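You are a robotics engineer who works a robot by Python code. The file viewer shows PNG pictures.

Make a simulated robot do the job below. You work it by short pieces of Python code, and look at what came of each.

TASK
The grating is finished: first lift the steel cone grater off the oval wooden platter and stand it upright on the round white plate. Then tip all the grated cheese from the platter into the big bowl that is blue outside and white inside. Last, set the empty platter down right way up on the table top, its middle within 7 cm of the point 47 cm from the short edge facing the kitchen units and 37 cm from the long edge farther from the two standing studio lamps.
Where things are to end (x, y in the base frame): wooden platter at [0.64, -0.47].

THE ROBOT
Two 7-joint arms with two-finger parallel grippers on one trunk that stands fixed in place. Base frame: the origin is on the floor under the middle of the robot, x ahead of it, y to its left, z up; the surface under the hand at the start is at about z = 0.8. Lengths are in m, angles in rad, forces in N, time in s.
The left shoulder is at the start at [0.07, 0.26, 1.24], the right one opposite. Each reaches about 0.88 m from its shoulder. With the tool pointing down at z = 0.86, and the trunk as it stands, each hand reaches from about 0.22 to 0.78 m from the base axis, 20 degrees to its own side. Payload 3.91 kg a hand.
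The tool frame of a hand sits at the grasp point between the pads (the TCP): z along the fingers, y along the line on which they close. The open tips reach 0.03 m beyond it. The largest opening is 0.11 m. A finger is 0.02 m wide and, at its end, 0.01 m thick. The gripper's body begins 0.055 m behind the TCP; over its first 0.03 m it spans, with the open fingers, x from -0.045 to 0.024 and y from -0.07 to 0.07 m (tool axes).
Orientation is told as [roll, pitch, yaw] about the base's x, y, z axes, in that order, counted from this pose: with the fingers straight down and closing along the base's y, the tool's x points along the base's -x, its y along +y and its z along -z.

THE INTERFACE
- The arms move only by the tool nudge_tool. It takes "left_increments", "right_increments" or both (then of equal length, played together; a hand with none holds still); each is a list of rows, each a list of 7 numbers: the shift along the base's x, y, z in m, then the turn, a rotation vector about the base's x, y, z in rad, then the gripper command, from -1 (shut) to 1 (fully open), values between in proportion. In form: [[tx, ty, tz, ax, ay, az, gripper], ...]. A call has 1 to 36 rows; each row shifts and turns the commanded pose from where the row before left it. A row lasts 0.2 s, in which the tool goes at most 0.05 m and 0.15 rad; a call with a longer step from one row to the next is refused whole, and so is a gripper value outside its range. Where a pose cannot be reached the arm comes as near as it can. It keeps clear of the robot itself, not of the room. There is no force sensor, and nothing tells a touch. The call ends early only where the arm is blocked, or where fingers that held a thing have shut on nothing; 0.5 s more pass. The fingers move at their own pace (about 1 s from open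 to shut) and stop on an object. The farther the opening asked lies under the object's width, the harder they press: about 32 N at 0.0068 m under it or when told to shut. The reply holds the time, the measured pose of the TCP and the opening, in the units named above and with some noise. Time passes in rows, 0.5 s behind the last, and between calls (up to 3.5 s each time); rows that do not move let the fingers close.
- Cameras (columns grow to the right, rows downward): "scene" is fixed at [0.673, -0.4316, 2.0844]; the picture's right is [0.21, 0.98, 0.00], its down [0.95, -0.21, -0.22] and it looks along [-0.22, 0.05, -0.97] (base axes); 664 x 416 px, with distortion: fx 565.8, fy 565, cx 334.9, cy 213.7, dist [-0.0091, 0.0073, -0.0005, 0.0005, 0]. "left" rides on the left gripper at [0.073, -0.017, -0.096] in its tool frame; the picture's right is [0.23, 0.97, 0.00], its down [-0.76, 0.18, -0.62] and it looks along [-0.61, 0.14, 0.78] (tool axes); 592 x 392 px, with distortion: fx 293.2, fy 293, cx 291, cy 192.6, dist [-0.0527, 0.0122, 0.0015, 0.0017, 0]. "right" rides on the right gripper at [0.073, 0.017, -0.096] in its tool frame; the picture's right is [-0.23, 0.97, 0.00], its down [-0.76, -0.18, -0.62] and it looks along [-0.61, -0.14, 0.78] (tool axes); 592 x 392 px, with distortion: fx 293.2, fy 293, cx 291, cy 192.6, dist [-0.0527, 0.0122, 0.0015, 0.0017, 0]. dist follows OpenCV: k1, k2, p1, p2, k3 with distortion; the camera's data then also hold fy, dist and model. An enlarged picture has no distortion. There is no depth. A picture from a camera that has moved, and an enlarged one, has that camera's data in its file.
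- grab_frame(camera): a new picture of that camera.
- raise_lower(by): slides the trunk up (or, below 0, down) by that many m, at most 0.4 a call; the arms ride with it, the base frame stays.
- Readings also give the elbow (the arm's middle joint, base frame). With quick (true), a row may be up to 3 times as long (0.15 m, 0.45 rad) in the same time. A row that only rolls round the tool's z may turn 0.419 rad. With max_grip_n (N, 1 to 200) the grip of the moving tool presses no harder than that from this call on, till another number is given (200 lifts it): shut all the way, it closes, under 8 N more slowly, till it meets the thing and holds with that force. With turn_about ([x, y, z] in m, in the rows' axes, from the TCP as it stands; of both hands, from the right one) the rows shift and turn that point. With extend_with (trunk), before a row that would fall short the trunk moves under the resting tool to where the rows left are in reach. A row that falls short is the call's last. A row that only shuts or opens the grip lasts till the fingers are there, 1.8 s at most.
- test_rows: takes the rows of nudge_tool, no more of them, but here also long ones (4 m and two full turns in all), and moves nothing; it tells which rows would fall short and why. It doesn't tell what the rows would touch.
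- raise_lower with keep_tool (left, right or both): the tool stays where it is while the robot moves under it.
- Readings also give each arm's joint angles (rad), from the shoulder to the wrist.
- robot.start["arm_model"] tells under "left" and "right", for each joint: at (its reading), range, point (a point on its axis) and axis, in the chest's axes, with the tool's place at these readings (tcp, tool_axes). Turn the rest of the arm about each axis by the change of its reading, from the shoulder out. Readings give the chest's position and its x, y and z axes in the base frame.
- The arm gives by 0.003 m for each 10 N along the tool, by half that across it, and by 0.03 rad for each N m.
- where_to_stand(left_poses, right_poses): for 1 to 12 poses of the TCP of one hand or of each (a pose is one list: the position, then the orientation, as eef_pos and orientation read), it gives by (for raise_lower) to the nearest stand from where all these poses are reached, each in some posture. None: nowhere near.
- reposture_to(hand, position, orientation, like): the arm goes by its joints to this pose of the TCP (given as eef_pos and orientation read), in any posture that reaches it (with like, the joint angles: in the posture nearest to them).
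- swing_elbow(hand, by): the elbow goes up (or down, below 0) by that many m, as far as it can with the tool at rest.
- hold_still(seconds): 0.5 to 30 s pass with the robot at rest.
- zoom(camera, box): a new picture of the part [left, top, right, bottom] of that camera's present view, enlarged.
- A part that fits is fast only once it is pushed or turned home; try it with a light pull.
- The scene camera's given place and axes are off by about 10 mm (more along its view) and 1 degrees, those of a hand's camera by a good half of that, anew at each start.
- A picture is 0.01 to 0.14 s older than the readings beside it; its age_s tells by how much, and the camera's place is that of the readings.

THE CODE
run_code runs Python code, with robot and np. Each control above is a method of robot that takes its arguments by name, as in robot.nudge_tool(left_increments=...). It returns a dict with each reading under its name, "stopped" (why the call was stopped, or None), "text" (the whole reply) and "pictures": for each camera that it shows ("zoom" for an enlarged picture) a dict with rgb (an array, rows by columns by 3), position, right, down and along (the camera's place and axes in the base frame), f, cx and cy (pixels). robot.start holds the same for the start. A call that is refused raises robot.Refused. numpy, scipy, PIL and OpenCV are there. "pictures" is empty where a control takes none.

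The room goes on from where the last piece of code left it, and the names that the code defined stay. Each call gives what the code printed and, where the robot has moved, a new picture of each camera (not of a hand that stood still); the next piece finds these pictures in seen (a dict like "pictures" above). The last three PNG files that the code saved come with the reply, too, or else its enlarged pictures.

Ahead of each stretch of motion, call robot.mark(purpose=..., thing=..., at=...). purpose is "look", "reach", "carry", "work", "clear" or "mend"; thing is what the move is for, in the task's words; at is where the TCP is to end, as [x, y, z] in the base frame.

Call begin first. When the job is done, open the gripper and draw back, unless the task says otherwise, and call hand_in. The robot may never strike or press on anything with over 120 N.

Request:
begin()

```text
The code runs in /workdir/runs/start0.
time_s: 0.0
left_eef_pos: [0.3811, -0.0659, 1.2435]
left_orientation: [0.0, 0.001, -0.001]
left_grip_width: 0.11
left_joint angles: [2.707, -0.175, -2.101, 1.74, -0.52, 0.963, -2.557]
left_elbow: [0.2406, 0.1677, 1.5698]
right_eef_pos: [0.3711, -0.4378, 1.2488]
right_orientation: [0.001, 0.0, 0.001]
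right_grip_width: 0.1099
right_joint angles: [-0.087, 2.412, 0.321, 2.054, -1.23, 0.799, 2.381]
right_elbow: [0.126, -0.5064, 1.5266]
trunk travel left (down, up): [-0.75, 0.19]
chest position: [0.0005, -0.0008, 1.2404]
chest axes: [[1.0, 0.0, -0.0001], [0.0, 1.0, 0.0002], [0.0001, -0.0002, 1.0]]
at 0 s; pictures: scene, right, left
```

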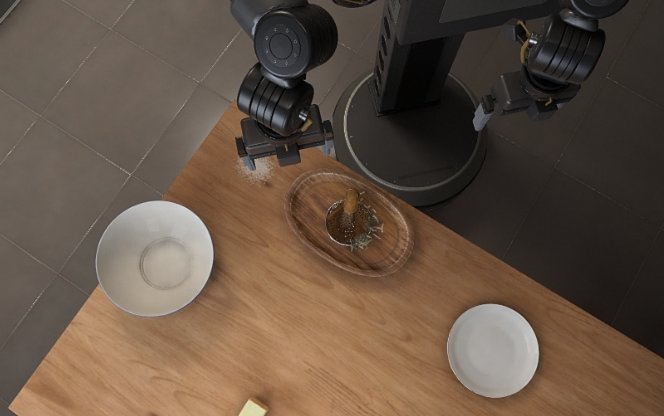

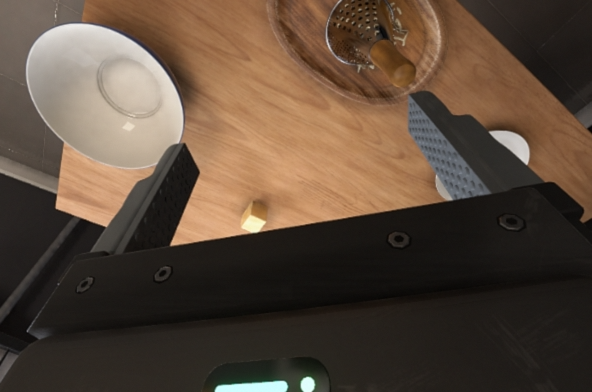

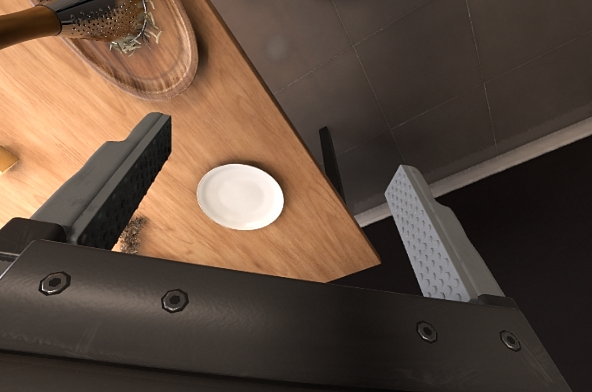

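```python
import cv2, json
from PIL import Image
print(robot.start.keys())
for k,v in robot.start['pictures'].items():
    print(k, {a:(b if a!='rgb' else b.shape) for a,b in v.items()})
print(json.dumps(robot.start['arm_model'], default=lambda o: np.array(o).tolist()))
z1=robot.zoom(camera='scene', box=[270,160,430,290])
z2=robot.zoom(camera='scene', box=[80,185,240,330])
z3=robot.zoom(camera='right', box=[250,0,460,130])
print(z1['text'])
```

```text
dict_keys(['stopped', 'text', 'time_s', 'left_eef_pos', 'left_orientation', 'left_grip_width', 'left_joint angles', 'left_elbow', 'right_eef_pos', 'right_orientation', 'right_grip_width', 'right_joint angles', 'right_elbow', 'trunk travel left (down, up)', 'chest position', 'chest axes', 'pictures', 'arm_model'])
scene {'position': array([ 0.673 , -0.4316,  2.0844]), 'right': array([0.2138, 0.9769, 0.    ]), 'down': array([ 0.9524, -0.2084, -0.2225]), 'along': array([-0.2173,  0.0476, -0.9749]), 'f': 565.8, 'cx': 334.9, 'cy': 213.7, 'fy': 565.0, 'dist': array([-0.0091,  0.0073, -0.0005,  0.0005,  0.    ]), 'model': 'radial', 'age_s': 0.018, 'rgb': (416, 664, 3)}
right {'position': array([ 0.2995, -0.4221,  1.3467]), 'right': array([0.2274, 0.9738, 0.0016]), 'down': array([ 0.7607, -0.1786,  0.624 ]), 'along': array([ 0.6079, -0.1407, -0.7814]), 'f': 293.2, 'cx': 291.0, 'cy': 192.6, 'fy': 293.0, 'dist': array([-0.0527,  0.0122,  0.0015,  0.0017,  0.    ]), 'model': 'radial', 'age_s': 0.039, 'rgb': (392, 592, 3)}
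left {'position': array([ 0.3086, -0.0824,  1.3406]), 'right': array([-0.2263,  0.9741,  0.    ]), 'down': array([0.7614, 0.1769, 0.6236]), 'along': array([ 0.6075,  0.1411, -0.7818]), 'f': 293.2, 'cx': 291.0, 'cy': 192.6, 'fy': 293.0, 'dist': array([-0.0527,  0.0122,  0.0015,  0.0017,  0.    ]), 'model': 'radial', 'age_s': 0.041, 'rgb': (392, 592, 3)}
{"left": {"at": [2.70666, -0.17523, -2.1012, 1.74027, -0.51958, 0.9636, -2.55638], "range": [[-1.15192, 2.96706], [-0.40143, 2.56563], [-2.56563, 2.56563], [0.03491, 2.51327], [-1.46608, 1.46608], [-2.00713, 2.00713], [-3.00197, 3.00197]], "point": [[0.0699, 0.1881, 0.0], [0.0699, 0.2604, 0.0], [0.1169, 0.2407, 0.1014], [0.2391, 0.1682, 0.3271], [0.3281, -0.029, 0.2377], [0.3811, -0.0642, 0.1935], [0.3811, -0.0642, 0.1385]], "axis": [[0.0, -1.0, 0.0002], [-0.9069, 0.0001, 0.4212], [-0.4148, 0.1741, -0.8931], [0.8195, 0.4981, -0.2835], [-0.4756, 0.3149, -0.8214], [0.5524, 0.8336, -0.0003], [0.0, 0.0003, 1.0]], "slides": [false, false, false, false, false, false, false], "tcp": [0.3811, -0.0643, 0.0035], "tool_axes": [[-1.0, 0.0001, 0.0], [0.0001, 1.0, -0.0003], [0.0, -0.0003, -1.0]]}, "right": {"at": [-0.08709, 2.41292, 0.32097, 2.05338, -1.22993, 0.79988, 2.38098], "range": [[-1.15192, 2.96706], [-0.40143, 2.56563], [-2.56563, 2.56563], [0.03491, 2.51327], [-1.46608, 1.46608], [-2.00713, 2.00713], [-3.00197, 3.00197]], "point": [[0.0699, -0.1875, 0.0001], [0.0699, -0.2599, 0.0001], [0.0772, -0.3354, 0.0845], [0.1242, -0.5045, 0.2854], [0.331, -0.3993, 0.2536], [0.3713, -0.4376, 0.1996], [0.3713, -0.4376, 0.1446]], "axis": [[0.0, -1.0, 0.0002], [-0.9962, 0.0, 0.0868], [0.0648, -0.6657, 0.7434], [-0.2594, 0.7081, 0.6567], [0.5046, -0.4804, 0.7173], [0.6894, 0.7244, 0.0002], [0.0001, 0.0001, -1.0]], "slides": [false, false, false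, false, false, false, false], "tcp": [0.3713, -0.4376, 0.0096], "tool_axes": [[-1.0, 0.0001, -0.0001], [0.0001, 1.0, 0.0001], [0.0001, 0.0001, -1.0]]}}
3.19 times; it has an f, cx and cy of its own
at 0 s; pictures: 002_zoom.png, 003_zoom.png, 004_zoom.png
```

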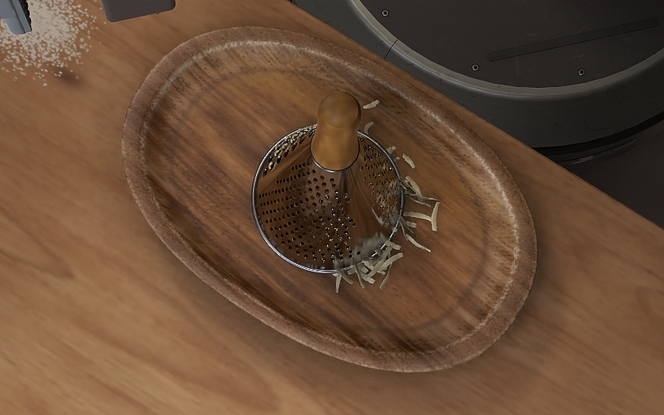

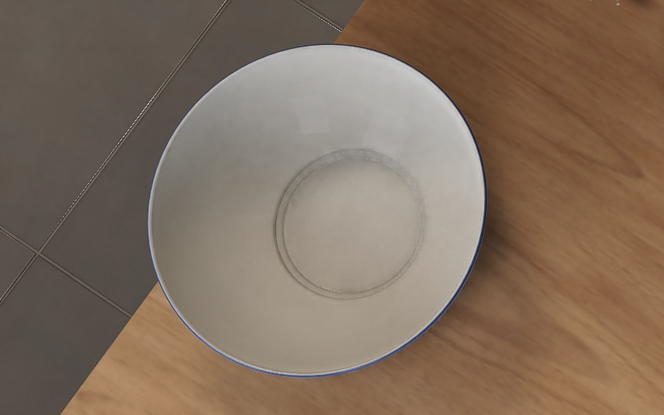

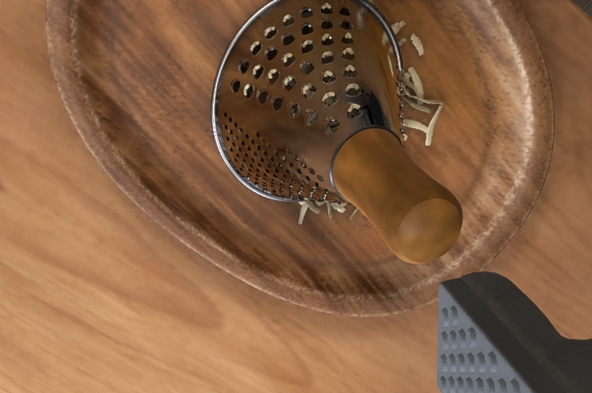

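```python
def ray(p,u,v):
    f=p['f']; fy=p.get('fy',f)
    K=np.array([[f,0,p['cx']],[0,fy,p['cy']],[0,0,1.]])
    d=np.array(p.get('dist',np.zeros(5)),float) if p.get('dist') is not None else np.zeros(5)
    x,y=cv2.undistortPoints(np.array([[[u,v]]],float),K,d)[0,0]
    r=np.array(p['right'])*x+np.array(p['down'])*y+np.array(p['along'])
    return np.array(p['position'],float), r/np.linalg.norm(r)
def onz(p,u,v,z):
    o,r=ray(p,u,v); return o+r*(z-o[2])/r[2]
def proj(p,X):
    X=np.atleast_2d(np.array(X,float))-np.array(p['position'])
    c=np.stack([X@np.array(p['right']),X@np.array(p['down']),X@np.array(p['along'])],1)
    f=p['f']; fy=p.get('fy',f)
    K=np.array([[f,0,p['cx']],[0,fy,p['cy']],[0,0,1.]])
    d=np.array(p.get('dist',np.zeros(5)),float) if p.get('dist') is not None else np.zeros(5)
    return cv2.projectPoints(c,np.zeros(3),np.zeros(3),K,d)[0][:,0]
def tri(*rs):
    A=np.zeros((3,3));b=np.zeros(3)
    for o,r in rs:
        M=np.eye(3)-np.outer(r,r);A+=M;b+=M@o
    X=np.linalg.solve(A,b)
    return X,[float(np.linalg.norm(np.cross(X-o,r))) for o,r in rs]
np.set_printoptions(precision=4,suppress=True)
S0=robot.start['pictures']['scene'];R0=robot.start['pictures']['right'];L0=robot.start['pictures']['left']
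Z1=z1['pictures']['zoom'];Z2=z2['pictures']['zoom'];Z3=z3['pictures']['zoom']
for Z in (Z1,Z2,Z3): print({a:(b if a!='rgb' else b.shape) for a,b in Z.items()})
z4=robot.zoom(camera='left', box=[0,0,210,130]);Z4=z4['pictures']['zoom']
z5=robot.zoom(camera='right', box=[10,10,230,180]);Z5=z5['pictures']['zoom']
z6=robot.zoom(camera='scene', box=[310,175,400,260]);Z6=z6['pictures']['zoom']
```

```text
{'position': array([ 0.673 , -0.4316,  2.0844]), 'right': array([0.2138, 0.9769, 0.    ]), 'down': array([ 0.9524, -0.2084, -0.2225]), 'along': array([-0.2173,  0.0476, -0.9749]), 'f': 1802.9, 'cx': 283.8, 'cy': 171.3, 'age_s': 0.018, 'rgb': (415, 664, 3)}
{'position': array([ 0.673 , -0.4316,  2.0844]), 'right': array([0.2138, 0.9769, 0.    ]), 'down': array([ 0.9524, -0.2084, -0.2225]), 'along': array([-0.2173,  0.0476, -0.9749]), 'f': 1612.4, 'cx': 831.4, 'cy': 81.9, 'age_s': 0.018, 'rgb': (415, 664, 3)}
{'position': array([ 0.2995, -0.4221,  1.3467]), 'right': array([0.2274, 0.9738, 0.0016]), 'down': array([ 0.7607, -0.1786,  0.624 ]), 'along': array([ 0.6079, -0.1407, -0.7814]), 'f': 799.7, 'cx': 115.3, 'cy': 555.0, 'age_s': 0.039, 'rgb': (393, 592, 3)}
at 0 s; pictures: 005_zoom.png, 006_zoom.png, 007_zoom.png
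```

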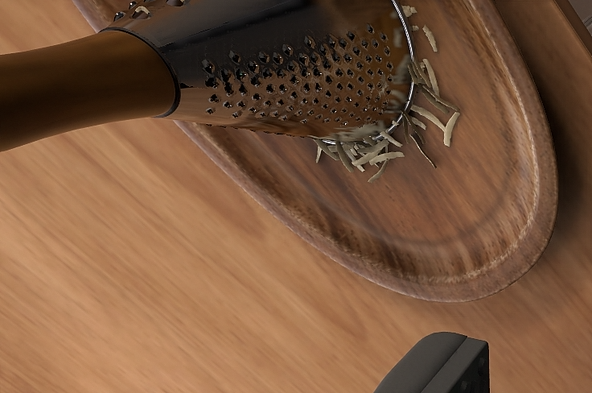

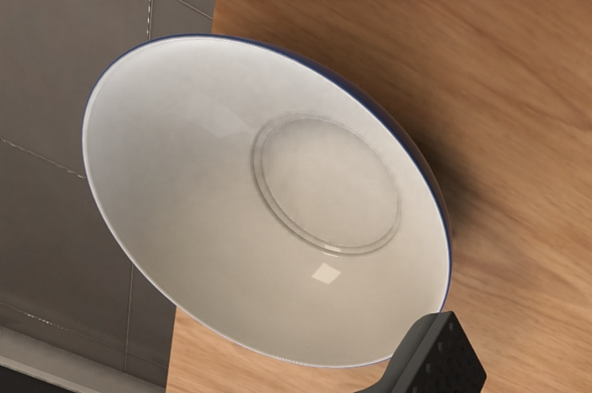

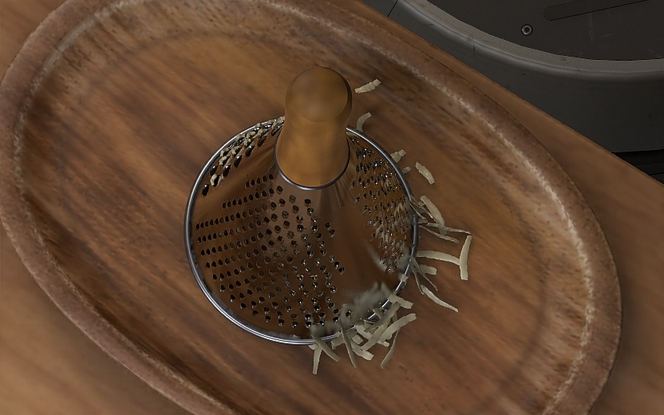

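```python
print('shred end a', tri(ray(Z6,464,279),ray(Z3,427,145),ray(Z4,447,146)))
print('shred end b', tri(ray(Z6,470,236),ray(Z3,441,104),ray(Z4,458,113)))
print('shred c', tri(ray(Z6,425,173),ray(Z3,417,45),ray(Z4,431,38)))
print(' hands only', tri(ray(Z3,427,145),ray(Z4,447,146)),tri(ray(Z3,417,45),ray(Z4,431,38)))
print('top', tri(ray(Z6,319,92),ray(Z3,430,228)))
print('ferrule', tri(ray(Z6,312,155),ray(Z3,367,163)))
print('cheese block', tri(ray(S0,252,408),ray(R0,254,217)))
for z in (0.8,):
  print('plate',onz(S0,493,350,z+.02),onz(L0,240,196,z+.02), tri(ray(S0,493,350),ray(L0,240,196)))
  print('bowl floor',tri(ray(Z2,350,224),ray(Z5,327,183)))
  for n,uv in dict(c1=(236,99),c2=(10,409),e=(664,357),e2=(414,207),salt=(257,170),block=(252,408)).items(): print(n,onz(S0,*uv,z))
  for n,uv in dict(c1=(380,262),e=(212,0),c=(327,281),crumb=(130,235),block=(5,160)).items(): print('L',n,onz(L0,*uv,z))
  for n,uv in dict(c1=(56,208),e=(85,0),e2=(460,0),e3=(592,140)).items(): print('R',n,onz(R0,*uv,z))
print(proj(S0,[0.64,-0.47,0.8]))
```

```text
shred end a (array([ 0.4524, -0.2706,  0.8233]), [0.005914577890418354, 0.009061035917677977, 0.0035887249141321265])
shred end b (array([ 0.4325, -0.2631,  0.8232]), [0.006333382365698874, 0.009488192872702871, 0.003585415223066889])
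shred c (array([ 0.3984, -0.2766,  0.8229]), [0.006400430775894203, 0.008525845853474247, 0.0025477855118445384])
 hands only (array([ 0.4469, -0.2682,  0.8355]), [0.004852064191237648, 0.004852064191237712]) (array([ 0.3939, -0.274 ,  0.835 ]), [0.003823633555573937, 0.0038236335555738824])
top (array([ 0.4107, -0.3365,  1.0516]), [0.004413205187049334, 0.004413205187049347])
ferrule (array([ 0.4119, -0.3357,  0.953 ]), [0.005494830146876557, 0.005494830146876573])
cheese block (array([ 0.7702, -0.6306,  0.8116]), [0.004041193033128816, 0.004041193033128834])
plate [ 0.7622 -0.0992  0.82  ] [ 0.7494 -0.1003  0.82  ] (array([ 0.7621, -0.0983,  0.8068]), [0.0027518302041258627, 0.002751830204125744])
bowl floor (array([ 0.4113, -0.7799,  0.7643]), [8.67107662302218e-05, 8.671076623010655e-05])
c1 [ 0.0539 -0.5435  0.8   ]
c2 [ 0.6608 -1.1493  0.8   ]
e [0.8592 0.2705 0.8   ]
e2 [ 0.4105 -0.185   0.8   ]
salt [ 0.2433 -0.5266  0.8   ]
block [ 0.77   -0.6364  0.8   ]
L c1 [0.9229 0.3276 0.8   ]
L e [ 0.3782 -0.1944  0.8   ]
L c [1.0472 0.2044 0.8   ]
L crumb [ 0.9711 -0.3785  0.8   ]
L block [ 0.782 -0.637  0.8  ]
R c1 [ 0.6348 -1.1215  0.8   ]
R e [ 0.2611 -0.7538  0.8   ]
R e2 [ 0.4011 -0.1676  0.8   ]
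R e3 [0.7301 0.1471 0.8   ]
[[314.8724 331.4878]]
at 0 s; pictures: none, as the robot has not moved
```

```python
def tiles(cam,W,H,nx,ny,region=None):
    out=[]
    x0,y0,x1,y1=region or (0,0,W,H)
    for i in range(nx):
        for j in range(ny):
            b=[x0+(x1-x0)*i/nx,y0+(y1-y0)*j/ny,x0+(x1-x0)*(i+1)/nx,y0+(y1-y0)*(j+1)/ny]
            b=[int(max(0,b[0]-3)),int(max(0,b[1]-2)),int(min(W,b[2]+3)),int(min(H,b[3]+2))]
            out.append(robot.zoom(camera=cam,box=b)['pictures']['zoom'])
    return out
def mosaic(ts,f,W,H,cx,cy):
    img=np.zeros((H,W,3),np.uint8)
    for t in ts:
        s=f/t['f']
        M=np.array([[s,0,cx-s*t['cx']],[0,s,cy-s*t['cy']]])
        w=cv2.warpAffine(t['rgb'],M,(W,H),flags=cv2.INTER_LINEAR)
        m=cv2.warpAffine(np.full(t['rgb'].shape[:2],255,np.uint8),M,(W,H))>254
        img[m]=w[m]
    p={k:np.mean([t[k] for t in ts],0) for k in ('position','right','down','along')}
    p.update(f=f,cx=cx,cy=cy,rgb=img);return p
def big(cam,n=3):
    P=robot.start['pictures'][cam];H,W=P['rgb'].shape[:2]
    return mosaic(tiles(cam,W,H,n,n),P['f']*n,W*n,H*n,P['cx']*n,P['cy']*n)
import time
t=time.time()
BS0=big('scene');BR0=big('right');BL0=big('left')
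print(time.time()-t)
for n,B in (('bs',BS0),('br',BR0),('bl',BL0)): Image.fromarray(B['rgb']).save(n+'.png')
```

```text
20.94379734992981
at 0 s; pictures: bs.png, br.png, bl.png
```

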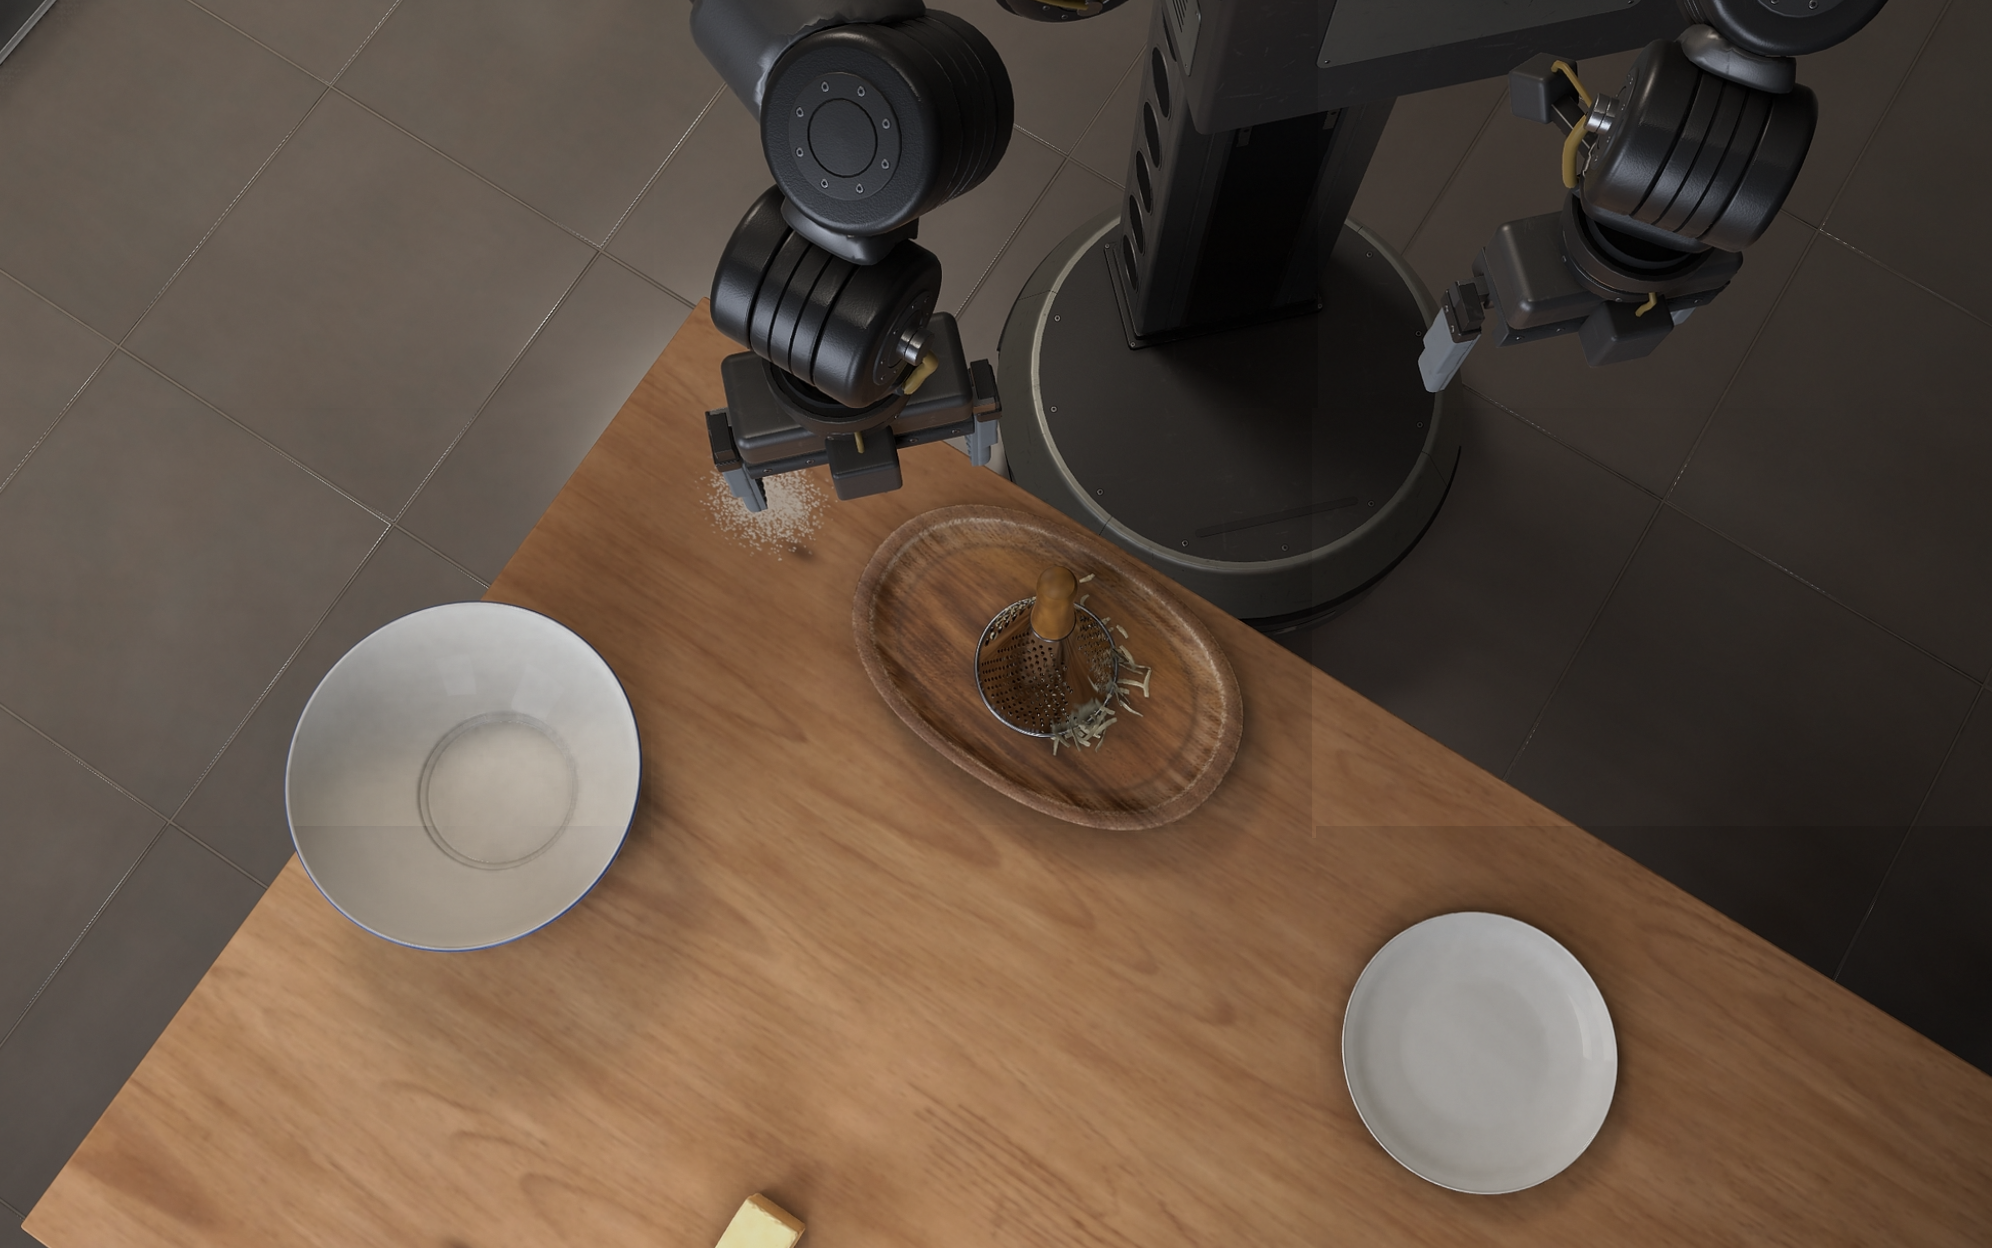

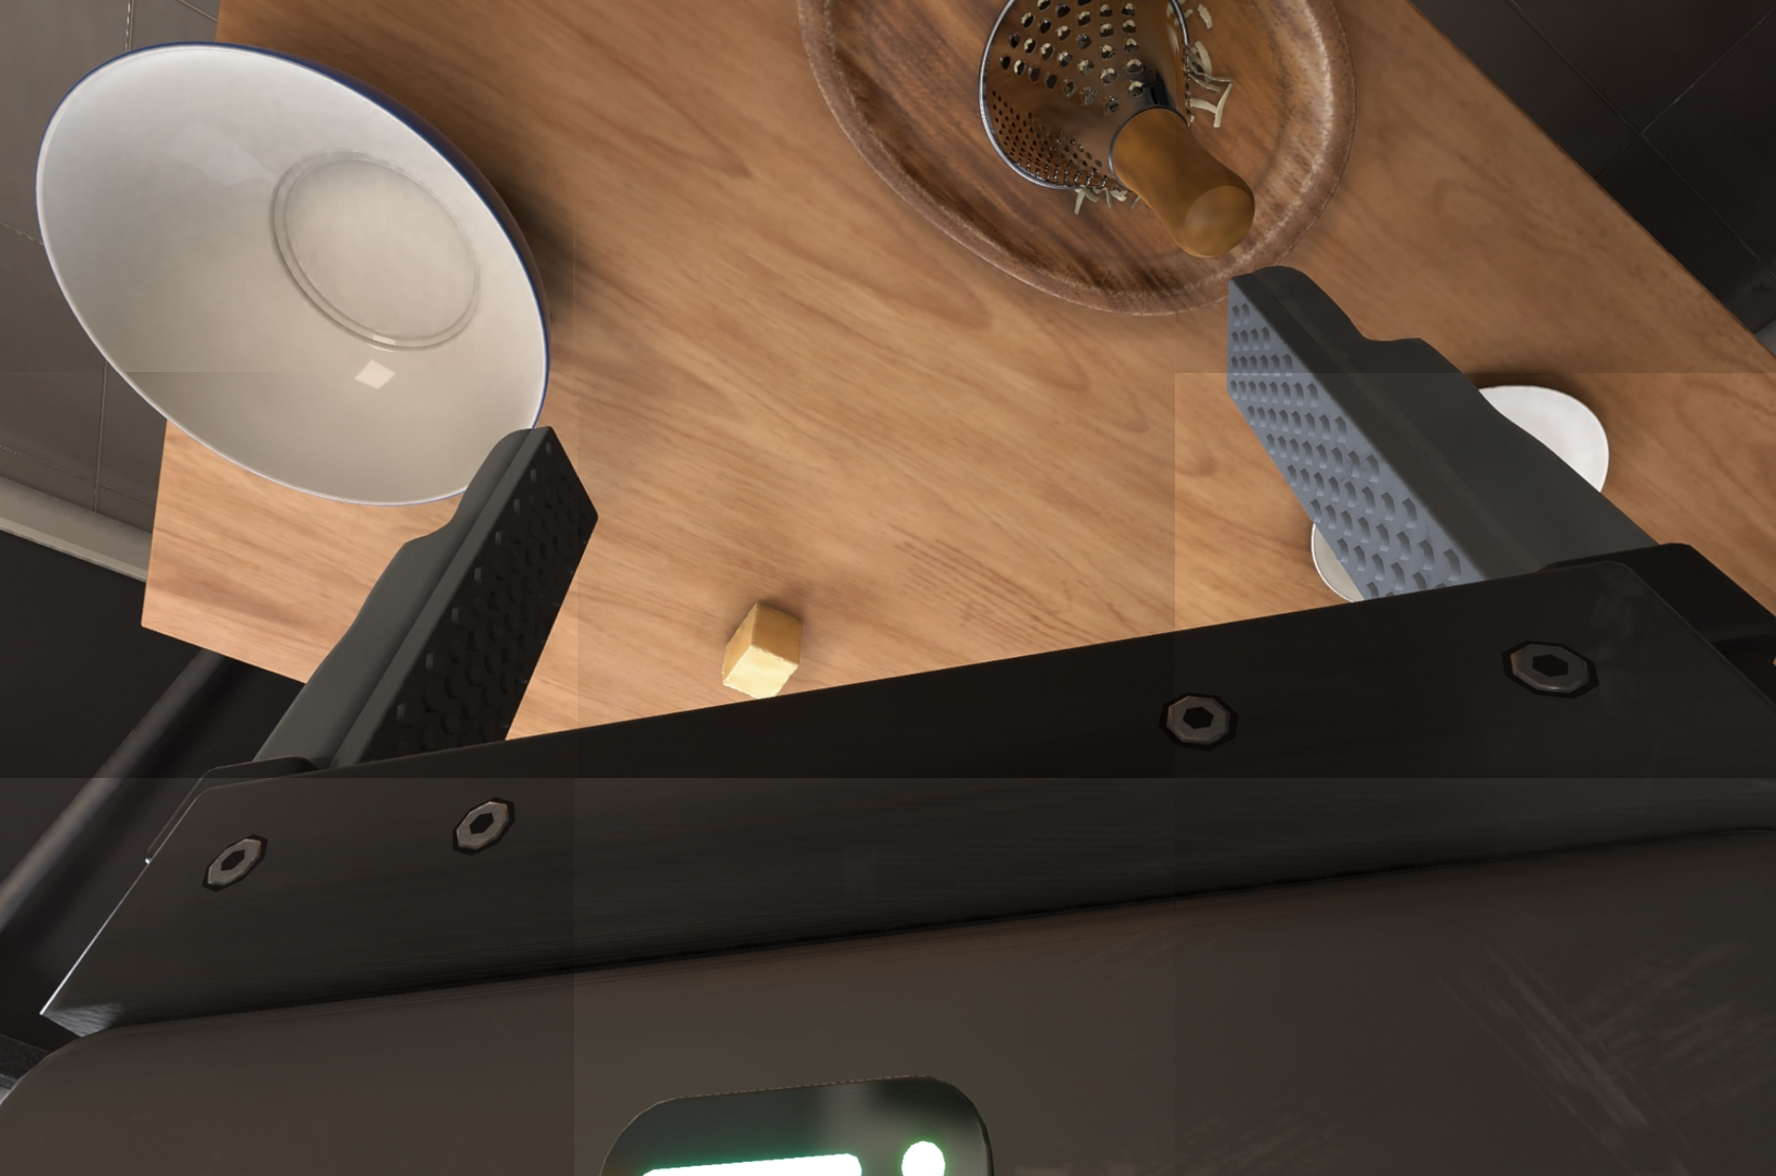

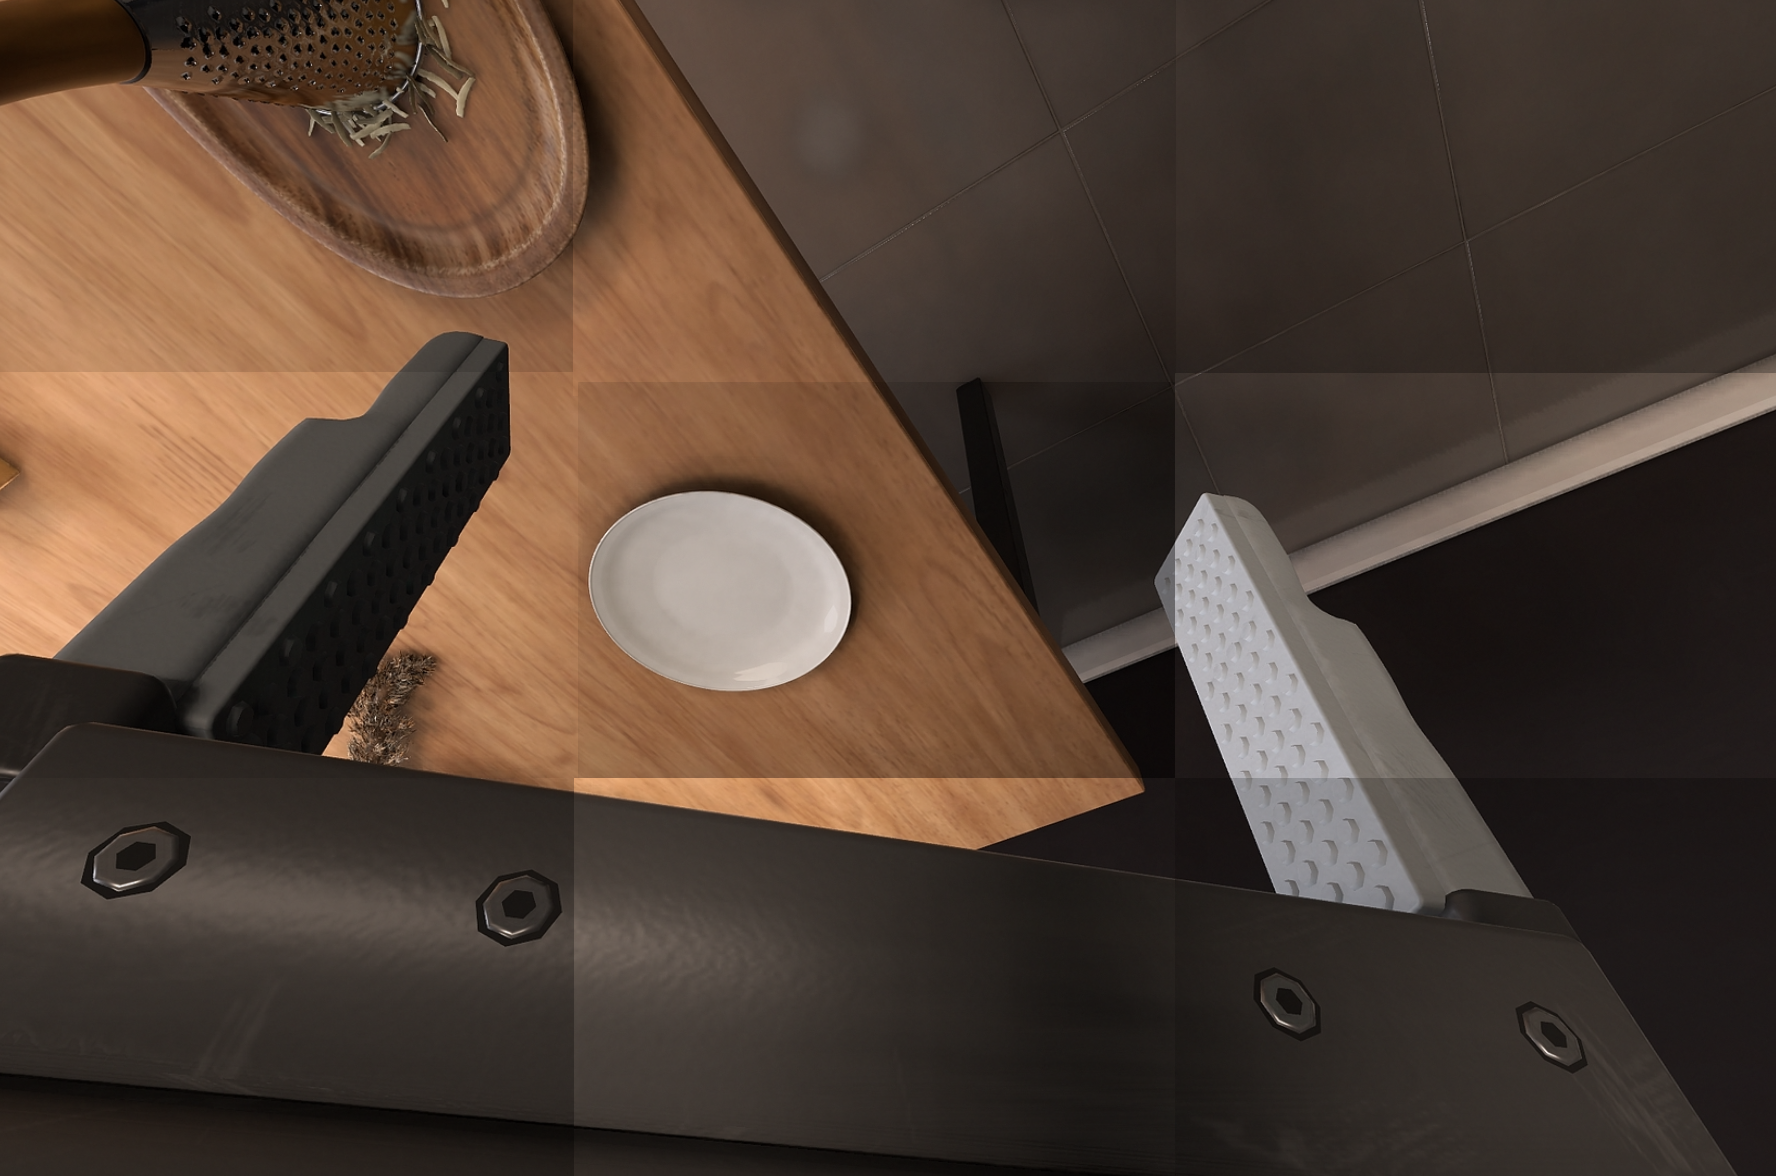

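```python
from scipy.spatial.transform import Rotation as Rot
from scipy.optimize import least_squares
def pin(p,X):
    X=np.atleast_2d(X)-np.array(p['position'])
    z=X@np.array(p['along'])
    return np.stack([p['f']*(X@np.array(p['right']))/z+p['cx'],p['f']*(X@np.array(p['down']))/z+p['cy']],1)
def ortho(p,z,x0,x1,y0,y1,res):
    xs=np.arange(x0,x1,res);ys=np.arange(y0,y1,res)
    X,Y=np.meshgrid(xs,ys,indexing='ij')
    P=np.stack([X.ravel(),Y.ravel(),np.full(X.size,z)],1)
    uv=pin(p,P).astype(np.float32)
    uv[(P-p['position'])@np.array(p['along'])<0.01]=-10
    return cv2.remap(p['rgb'],uv[:,0].reshape(X.shape),uv[:,1].reshape(X.shape),cv2.INTER_LINEAR)
def woodmask(im):
    h=cv2.cvtColor(cv2.GaussianBlur(im,(0,0),1),cv2.COLOR_RGB2HSV)
    return (h[...,0]>7)&(h[...,0]<18)&(h[...,1]>80)&(h[...,2]>70)
def bp(im):
    g=np.log(cv2.cvtColor(im,cv2.COLOR_RGB2GRAY).astype(np.float32)+5)
    return cv2.GaussianBlur(g,(0,0),1.0)-cv2.GaussianBlur(g,(0,0),5)
def match(A,B,z=0.8,box=(0.05,1.1,-1.15,0.35),res=0.001,w=28,s=28,step=30,excl=(),thr=0.6):
    a=ortho(A,z,*box,res);b=ortho(B,z,*box,res)
    ma=woodmask(a);mb=woodmask(b);ga=bp(a);gb=bp(b);out=[]
    for i in range(w+s,a.shape[0]-w-s,step):
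        for j in range(w+s,a.shape[1]-w-s,step):
            P=np.array([box[0]+i*res,box[2]+j*res,z])
            if any(np.hypot(P[0]-e[0],P[1]-e[1])<e[2] for e in excl): continue
            if ma[i-w:i+w,j-w:j+w].mean()<0.995 or mb[i-w:i+w,j-w:j+w].mean()<0.99: continue
            r=cv2.matchTemplate(gb[i-w-s:i+w+s,j-w-s:j+w+s],ga[i-w:i+w,j-w:j+w],cv2.TM_CCOEFF_NORMED)
            k,l=np.unravel_index(r.argmax(),r.shape)
            if r.max()<thr or k in(0,2*s) or l in (0,2*s): continue
            dk=0.5*(r[k-1,l]-r[k+1,l])/(r[k-1,l]-2*r[k,l]+r[k+1,l]);dl=0.5*(r[k,l-1]-r[k,l+1])/(r[k,l-1]-2*r[k,l]+r[k,l+1])
            Q=P+np.array([(k+dk-s)*res,(l+dl-s)*res,0])
            out.append((pin(A,P)[0],pin(B,Q)[0],P,Q-P,r.max()))
    return out
ex=[(0.42,-0.335,0.2)]
mSR=match(BS0,BR0,excl=ex);mSL=match(BS0,BL0,excl=ex);mRL=match(BR0,BL0,excl=ex)
print(len(mSR),len(mSL),len(mRL))
for m in (mSR,mSL,mRL):
    for q in m[::12]: print(q[2],q[3],q[4])
    print()
R_DOWN=np.diag([-1.,1,-1])
def Rtool(o): return Rot.from_euler('xyz',o).as_matrix()@R_DOWN
def tool2base(r,h,X): return np.array(r[h+'_eef_pos'])+np.atleast_2d(X)@Rtool(r[h+'_orientation']).T
tips=np.array([[.01,-.055,.03],[-.01,-.055,.03],[.01,.055,.03],[-.01,.055,.03]])
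print(pin(BR0,tool2base(robot.start,'right',tips)));print(pin(BL0,tool2base(robot.start,'left',tips)))
print(pin(BS0,tool2base(robot.start,'right',tips)));print(pin(BS0,tool2base(robot.start,'left',tips)))
```

```text
140 73 31
[ 0.376 -0.614  0.8  ] [-0.0139  0.0129  0.    ] 0.9649238
[ 0.496 -0.644  0.8  ] [-0.015   0.0139  0.    ] 0.92086625
[ 0.556 -0.674  0.8  ] [-0.0172  0.0145  0.    ] 0.912113
[ 0.586 -0.644  0.8  ] [-0.0173  0.0144  0.    ] 0.9368959
[ 0.616 -0.944  0.8  ] [-0.0197  0.0216  0.    ] 0.8572031
[ 0.616 -0.044  0.8  ] [-0.0147  0.0067  0.    ] 0.7160373
[ 0.646 -0.434  0.8  ] [-0.0179  0.0101  0.    ] 0.9555542
[ 0.676 -0.464  0.8  ] [-0.0182  0.0111  0.    ] 0.9651204
[ 0.706 -0.554  0.8  ] [-0.0192  0.013   0.    ] 0.91064024
[ 0.736 -0.584  0.8  ] [-0.0206  0.0129  0.    ] 0.9317528
[ 0.766 -0.524  0.8  ] [-0.0207  0.0117  0.    ] 0.8726202
[ 0.796 -0.434  0.8  ] [0.0122 0.0271 0.    ] 0.6813424

[ 0.526 -0.164  0.8  ] [-0.0022  0.004   0.    ] 0.80320716
[ 0.616 -0.434  0.8  ] [-0.0045  0.0013  0.    ] 0.9495245
[ 0.646 -0.404  0.8  ] [-0.005   0.0001  0.    ] 0.72285116
[0.706 0.046 0.8  ] [0.001  0.0037 0.    ] 0.95853543
[0.796 0.046 0.8  ] [0.0012 0.0019 0.    ] 0.9589141
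[0.856 0.106 0.8  ] [0.0024 0.0017 0.    ] 0.9453246
[0.916 0.196 0.8  ] [-0.0126 -0.0134  0.    ] 0.61785287

[ 0.526 -0.164  0.8  ] [ 0.0119 -0.0048  0.    ] 0.92100126
[ 0.616 -0.044  0.8  ] [ 0.0139 -0.0036  0.    ] 0.94004416
[0.736 0.076 0.8  ] [ 0.0176 -0.0016  0.    ] 0.9610896

[[ 544.7358  456.5517]
 [ 594.9205  549.6359]
 [1220.6279  310.9372]
 [1219.1833  426.4265]]
[[ 528.6353  320.6858]
 [ 529.9563  435.3162]
 [1204.1693  464.464 ]
 [1153.8788  556.941 ]]
[[768.5393 469.9308]
 [775.4664 504.8491]
 [969.4052 428.0802]
 [977.2526 462.6008]]
[[1441.1176  351.4748]
 [1450.9688  385.0851]
 [1633.8799  311.6485]
 [1644.5726  344.8852]]
at 0 s; pictures: none, as the robot has not moved
```

```python
def corr(p,d):
    # d: rotvec(3), shift(3) in camera axes
    C=np.stack([p['right'],p['down'],p['along']],1)
    U,_,Vt=np.linalg.svd(C);C=U@Vt
    C2=C@Rot.from_rotvec(d[:3]).as_matrix()
    q=dict(p);q.update(right=C2[:,0],down=C2[:,1],along=C2[:,2],position=np.array(p['position'])+C@d[3:6]);return q
def back(p,uv,z):
    uv=np.atleast_2d(uv)
    r=np.outer((uv[:,0]-p['cx'])/p['f'],p['right'])+np.outer((uv[:,1]-p['cy'])/p['f'],p['down'])+p['along']
    return p['position']+r*((z-p['position'][2])/r[:,2])[:,None]
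def good(m,thr=0.85):
    m=[q for q in m if q[4]>thr]
    a=np.array([q[0] for q in m]);b=np.array([q[1] for q in m])
    H,inl=cv2.findHomography(a,b,cv2.RANSAC,2.0);inl=inl.ravel()>0
    return a[inl],b[inl]
gSR=good(mSR);gSL=good(mSL);gRL=good(mRL);print(len(gSR[0]),len(gSL[0]),len(gRL[0]))
tipR=np.array([(549,426),(598,516),(1229,279),(1228,392)]);tipL=np.array([(508,342),(511,452),(1204,492),(1155,581)])
def toolpose_from_cam(p,h):
    # nominal tool pose that goes with a picture
    s=1 if h=='right' else -1
    return None
st=robot.start
def res0(x,verbose=False):
    S=corr(BS0,x[0:6]);R=corr(BR0,x[6:12]);L=corr(BL0,x[12:18]);z=x[18];wx,wy,tz=x[19:22]
    T=np.array([[wx,-wy,tz],[-wx,-wy,tz],[wx,wy,tz],[-wx,wy,tz]])
    r=[(pin(R,back(S,gSR[0],z))-gSR[1]).ravel()/1.5,(pin(L,back(S,gSL[0],z))-gSL[1]).ravel()/1.5,(pin(L,back(R,gRL[0],z))-gRL[1]).ravel()/1.5,
       (pin(R,tool2base(st,'right',T))-tipR).ravel()/4,(pin(L,tool2base(st,'left',T))-tipL).ravel()/4,
       (pin(S,tool2base(st,'right',T[[1,3]]))-np.array([(765,508),(971,464)])).ravel()/3,(pin(S,tool2base(st,'left',T[[1]]))-np.array([(1441,389)])).ravel()/3,
       x[0:3]/0.012,x[3:6]/np.array([.008,.008,.015]),x[6:9]/0.007,x[9:12]/0.004,x[12:15]/0.007,x[15:18]/0.004,
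       [(z-0.8)/0.02,(wx-0.01)/0.001,(wy-0.055)/0.001,(tz-0.03)/0.003]]
    if verbose:
        for q in r: print(np.sqrt(np.mean(np.square(q))))
    return np.concatenate(r)
x0=np.r_[np.zeros(18),0.8,0.01,0.055,0.03]
sol=least_squares(res0,x0,x_scale=0.01);X0=sol.x;print(X0);res0(X0,True)
print(np.sqrt(np.diag(np.linalg.inv(sol.jac.T@sol.jac))))
CAL=dict(scene=X0[:6],right=X0[6:12],left=X0[12:18]);ZT=X0[18]
cS=lambda p:corr(p,CAL['scene']);cR=lambda p:corr(p,CAL['right']);cL=lambda p:corr(p,CAL['left'])
print('shred end a', tri(ray(cS(Z6),464,279),ray(cR(Z3),427,145),ray(cL(Z4),447,146)))
print('shred c', tri(ray(cS(Z6),425,173),ray(cR(Z3),417,45),ray(cL(Z4),431,38)))
print('top', tri(ray(cS(Z6),319,92),ray(cR(Z3),430,228)))
print('bowl floor',tri(ray(cS(Z2),350,224),ray(cR(Z5),327,183)))
print('plate',tri(ray(cS(BS0),1479,1052),ray(cL(BL0),720,591)))
```

```text
119 46 16
[ 0.0086  0.0055  0.0012 -0.0014  0.0052  0.0032 -0.0115 -0.0021 -0.0018
 -0.0005  0.0042 -0.0012 -0.001   0.0044 -0.0066  0.0008 -0.0038  0.0026
  0.8005  0.0096  0.0555  0.0293]
0.28672115640383794
0.2339936504807225
0.3290483629405075
0.19405473916111993
0.1363071415648768
0.37763172288063673
0.5854705834211135
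0.49728049444305644
0.41077499556809105
0.9752486848062938
0.6360906022672838
0.6604327969282487
0.6701263146634568
0.35328809375338327
[0.0033 0.0023 0.0022 0.0026 0.0034 0.0031 0.0017 0.0018 0.0019 0.0004
 0.0013 0.0018 0.0018 0.002  0.0017 0.0004 0.0013 0.0018 0.0029 0.0002
 0.0004 0.0021]
shred end a (array([ 0.4532, -0.2686,  0.8277]), [0.0001664631232377911, 0.0002267072726067829, 0.0002676111447725397])
shred c (array([ 0.3996, -0.2746,  0.827 ]), [0.0003344931105751304, 0.00035557398160404157, 0.0006041187988381009])
top (array([ 0.4123, -0.3367,  1.0628]), [0.0001400560639449383, 0.00014005606394499885])
bowl floor (array([ 0.4134, -0.7616,  0.8054]), [0.0009674872462571107, 0.0009674872462573036])
plate (array([ 0.7578, -0.094 ,  0.8104]), [0.0023887297846505915, 0.0023887297846505737])
at 0 s; pictures: none, as the robot has not moved
```

```python
S,R,L=cS(BS0),cR(BR0),cL(BL0)
def fitcircle(obs,x0):
    def f(x): return np.concatenate([np.hypot(*(back(p,np.array(uv,float),x[2])[:,:2]-x[:2]).T)-x[3] for p,uv in obs])
    s=least_squares(f,x0);return s.x,np.abs(s.fun).max()
print('bowl rim',fitcircle([(S,[(480,601),(642,765),(450,951),(286,790),(335,667),(585,896)]),(R,[(197,41),(36,190),(400,505),(550,365),(167,420)])],[.41,-.76,.9,.12]))
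print('plate',fitcircle([(S,[(1473,912),(1617,1058),(1487,1194),(1342,1045)]),(L,[(700,491),(589,578),(740,691),(851,600)]),(R,[(1609,452),(1311,545),(1520,386)])],[.76,-.1,.82,.1]))
print('grater base',fitcircle([(cS(Z6),[(184,230),(300,346),(419,228),(218,148),(217,311)]),(cR(Z3),[(211,112),(270,0),(280,201),(245,185),(403,70)]),(cL(Z4),[(416,80),(397,2)])],[.41,-.33,.83,.05]))
print('ferrule',fitcircle([(cS(Z6),[(274,155),(312,191),(351,155)]),(cR(Z3),[(330,168),(372,124),(341,139)]),(cL(Z4),[(181,95),(150,45)])],[.41,-.33,.95,.02]))
# dense height by plane sweep
box=(0.25,0.60,-0.51,-0.16);res=0.0007
zs=np.arange(0.795,0.87,0.001)
def sweep(A,B,box,res,zs,sg=4):
    sc=[]
    for z in zs:
        a=bp(ortho(A,z,*box,res));b=bp(ortho(B,z,*box,res))
        G=lambda x:cv2.GaussianBlur(x,(0,0),sg)
        sc.append(G(a*b)/np.sqrt(G(a*a)*G(b*b)+1e-10))
    return np.array(sc)
sSR=sweep(cS(Z1),R,box,res,zs);sSL=sweep(cS(Z1),L,box,res,zs);sRL=sweep(R,L,box,res,zs)
tot=sSR+sSL+sRL
Hm=zs[tot.argmax(0)];conf=tot.max(0)
col=cv2.applyColorMap(((Hm-0.795)/0.075*255).astype(np.uint8),cv2.COLORMAP_JET)[...,::-1].copy();col[conf<0.7]=0
Image.fromarray(np.hstack([ortho(cS(Z1),0.84,*box,res),col])).resize((1600,800)).save('h.png')
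u=np.array([1,1])/2**.5;v=np.array([1,-1])/2**.5;c=np.array([.416,-.334])
for nm,d in (('long',u),('short far',v),('short near',-v)):
    print(nm)
    for s in np.arange(0.06,0.18,0.004):
        P=c+d*s;i=int((P[0]-box[0])/res);j=int((P[1]-box[2])/res);print('(%.3f %.3f %.1f)'%(s,Hm[i,j],conf[i,j]),end=' ')
    print()
```

```text
bowl rim (array([ 0.4155, -0.7571,  0.9011,  0.1239]), np.float64(0.0012048213668830882))
plate (array([ 0.7569, -0.0938,  0.8204,  0.0994]), np.float64(0.0005312494505044368))
grater base (array([ 0.4139, -0.3373,  0.829 ,  0.0546]), np.float64(0.0007289241772198696))
ferrule (array([ 0.4131, -0.3346,  0.9506,  0.0132]), np.float64(0.004380969511064701))
long
(0.060 0.809 0.9) (0.064 0.810 1.3) (0.068 0.813 1.1) (0.072 0.814 1.4) (0.076 0.815 1.2) (0.080 0.808 0.9) (0.084 0.863 0.8) (0.088 0.848 1.0) (0.092 0.848 1.5) (0.096 0.841 1.5) (0.100 0.868 1.7) (0.104 0.826 1.6) (0.108 0.826 1.8) (0.112 0.826 1.6) (0.116 0.837 1.4) (0.120 0.837 1.0) (0.124 0.830 1.2) (0.128 0.829 2.3) (0.132 0.831 2.1) (0.136 0.834 2.5) (0.140 0.836 2.6) (0.144 0.838 2.4) (0.148 0.838 1.6) (0.152 0.810 1.5) (0.156 0.825 2.1) (0.160 0.824 1.8) (0.164 0.835 1.3) (0.168 0.834 1.1) (0.172 0.809 1.3) (0.176 0.808 1.1) 
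short far
(0.060 0.797 1.5) (0.064 0.797 1.0) (0.068 0.823 0.9) (0.072 0.823 1.1) (0.076 0.859 1.3) (0.080 0.858 1.8) (0.084 0.838 2.1) (0.088 0.837 2.7) (0.092 0.838 2.8) (0.096 0.839 2.6) (0.100 0.838 2.5) (0.104 0.838 2.6) (0.108 0.838 2.1) (0.112 0.820 1.4) (0.116 0.799 2.0) (0.120 0.800 2.1) (0.124 0.803 1.8) (0.128 0.802 2.3) (0.132 0.802 2.4) (0.136 0.801 2.8) (0.140 0.800 2.9) (0.144 0.801 2.9) (0.148 0.800 2.9) (0.152 0.801 2.9) (0.156 0.801 2.9) (0.160 0.801 2.8) (0.164 0.800 1.6) (0.168 0.800 1.1) (0.172 0.801 1.2) (0.176 0.802 1.4) 
short near
(0.060 0.868 0.2) (0.064 0.854 0.1) (0.068 0.844 0.0) (0.072 0.824 0.0) (0.076 0.804 0.0) (0.080 0.795 0.0) (0.084 0.868 0.0) (0.088 0.854 0.0) (0.092 0.839 0.0) (0.096 0.824 0.0) (0.100 0.808 0.0) (0.104 0.795 0.0) (0.108 0.869 0.0) (0.112 0.858 0.0) (0.116 0.843 0.0) (0.120 0.830 0.0) (0.124 0.817 0.0) (0.128 0.804 0.0) (0.132 0.795 0.0) (0.136 0.840 0.0) (0.140 0.828 0.0) (0.144 0.818 0.0) (0.148 0.869 0.0) (0.152 0.869 0.0) (0.156 0.869 0.0) (0.160 0.861 0.0) (0.164 0.851 0.0) (0.168 0.841 0.0) (0.172 0.832 0.0) (0.176 0.822 0.0)
at 0 s; pictures: h.png
```

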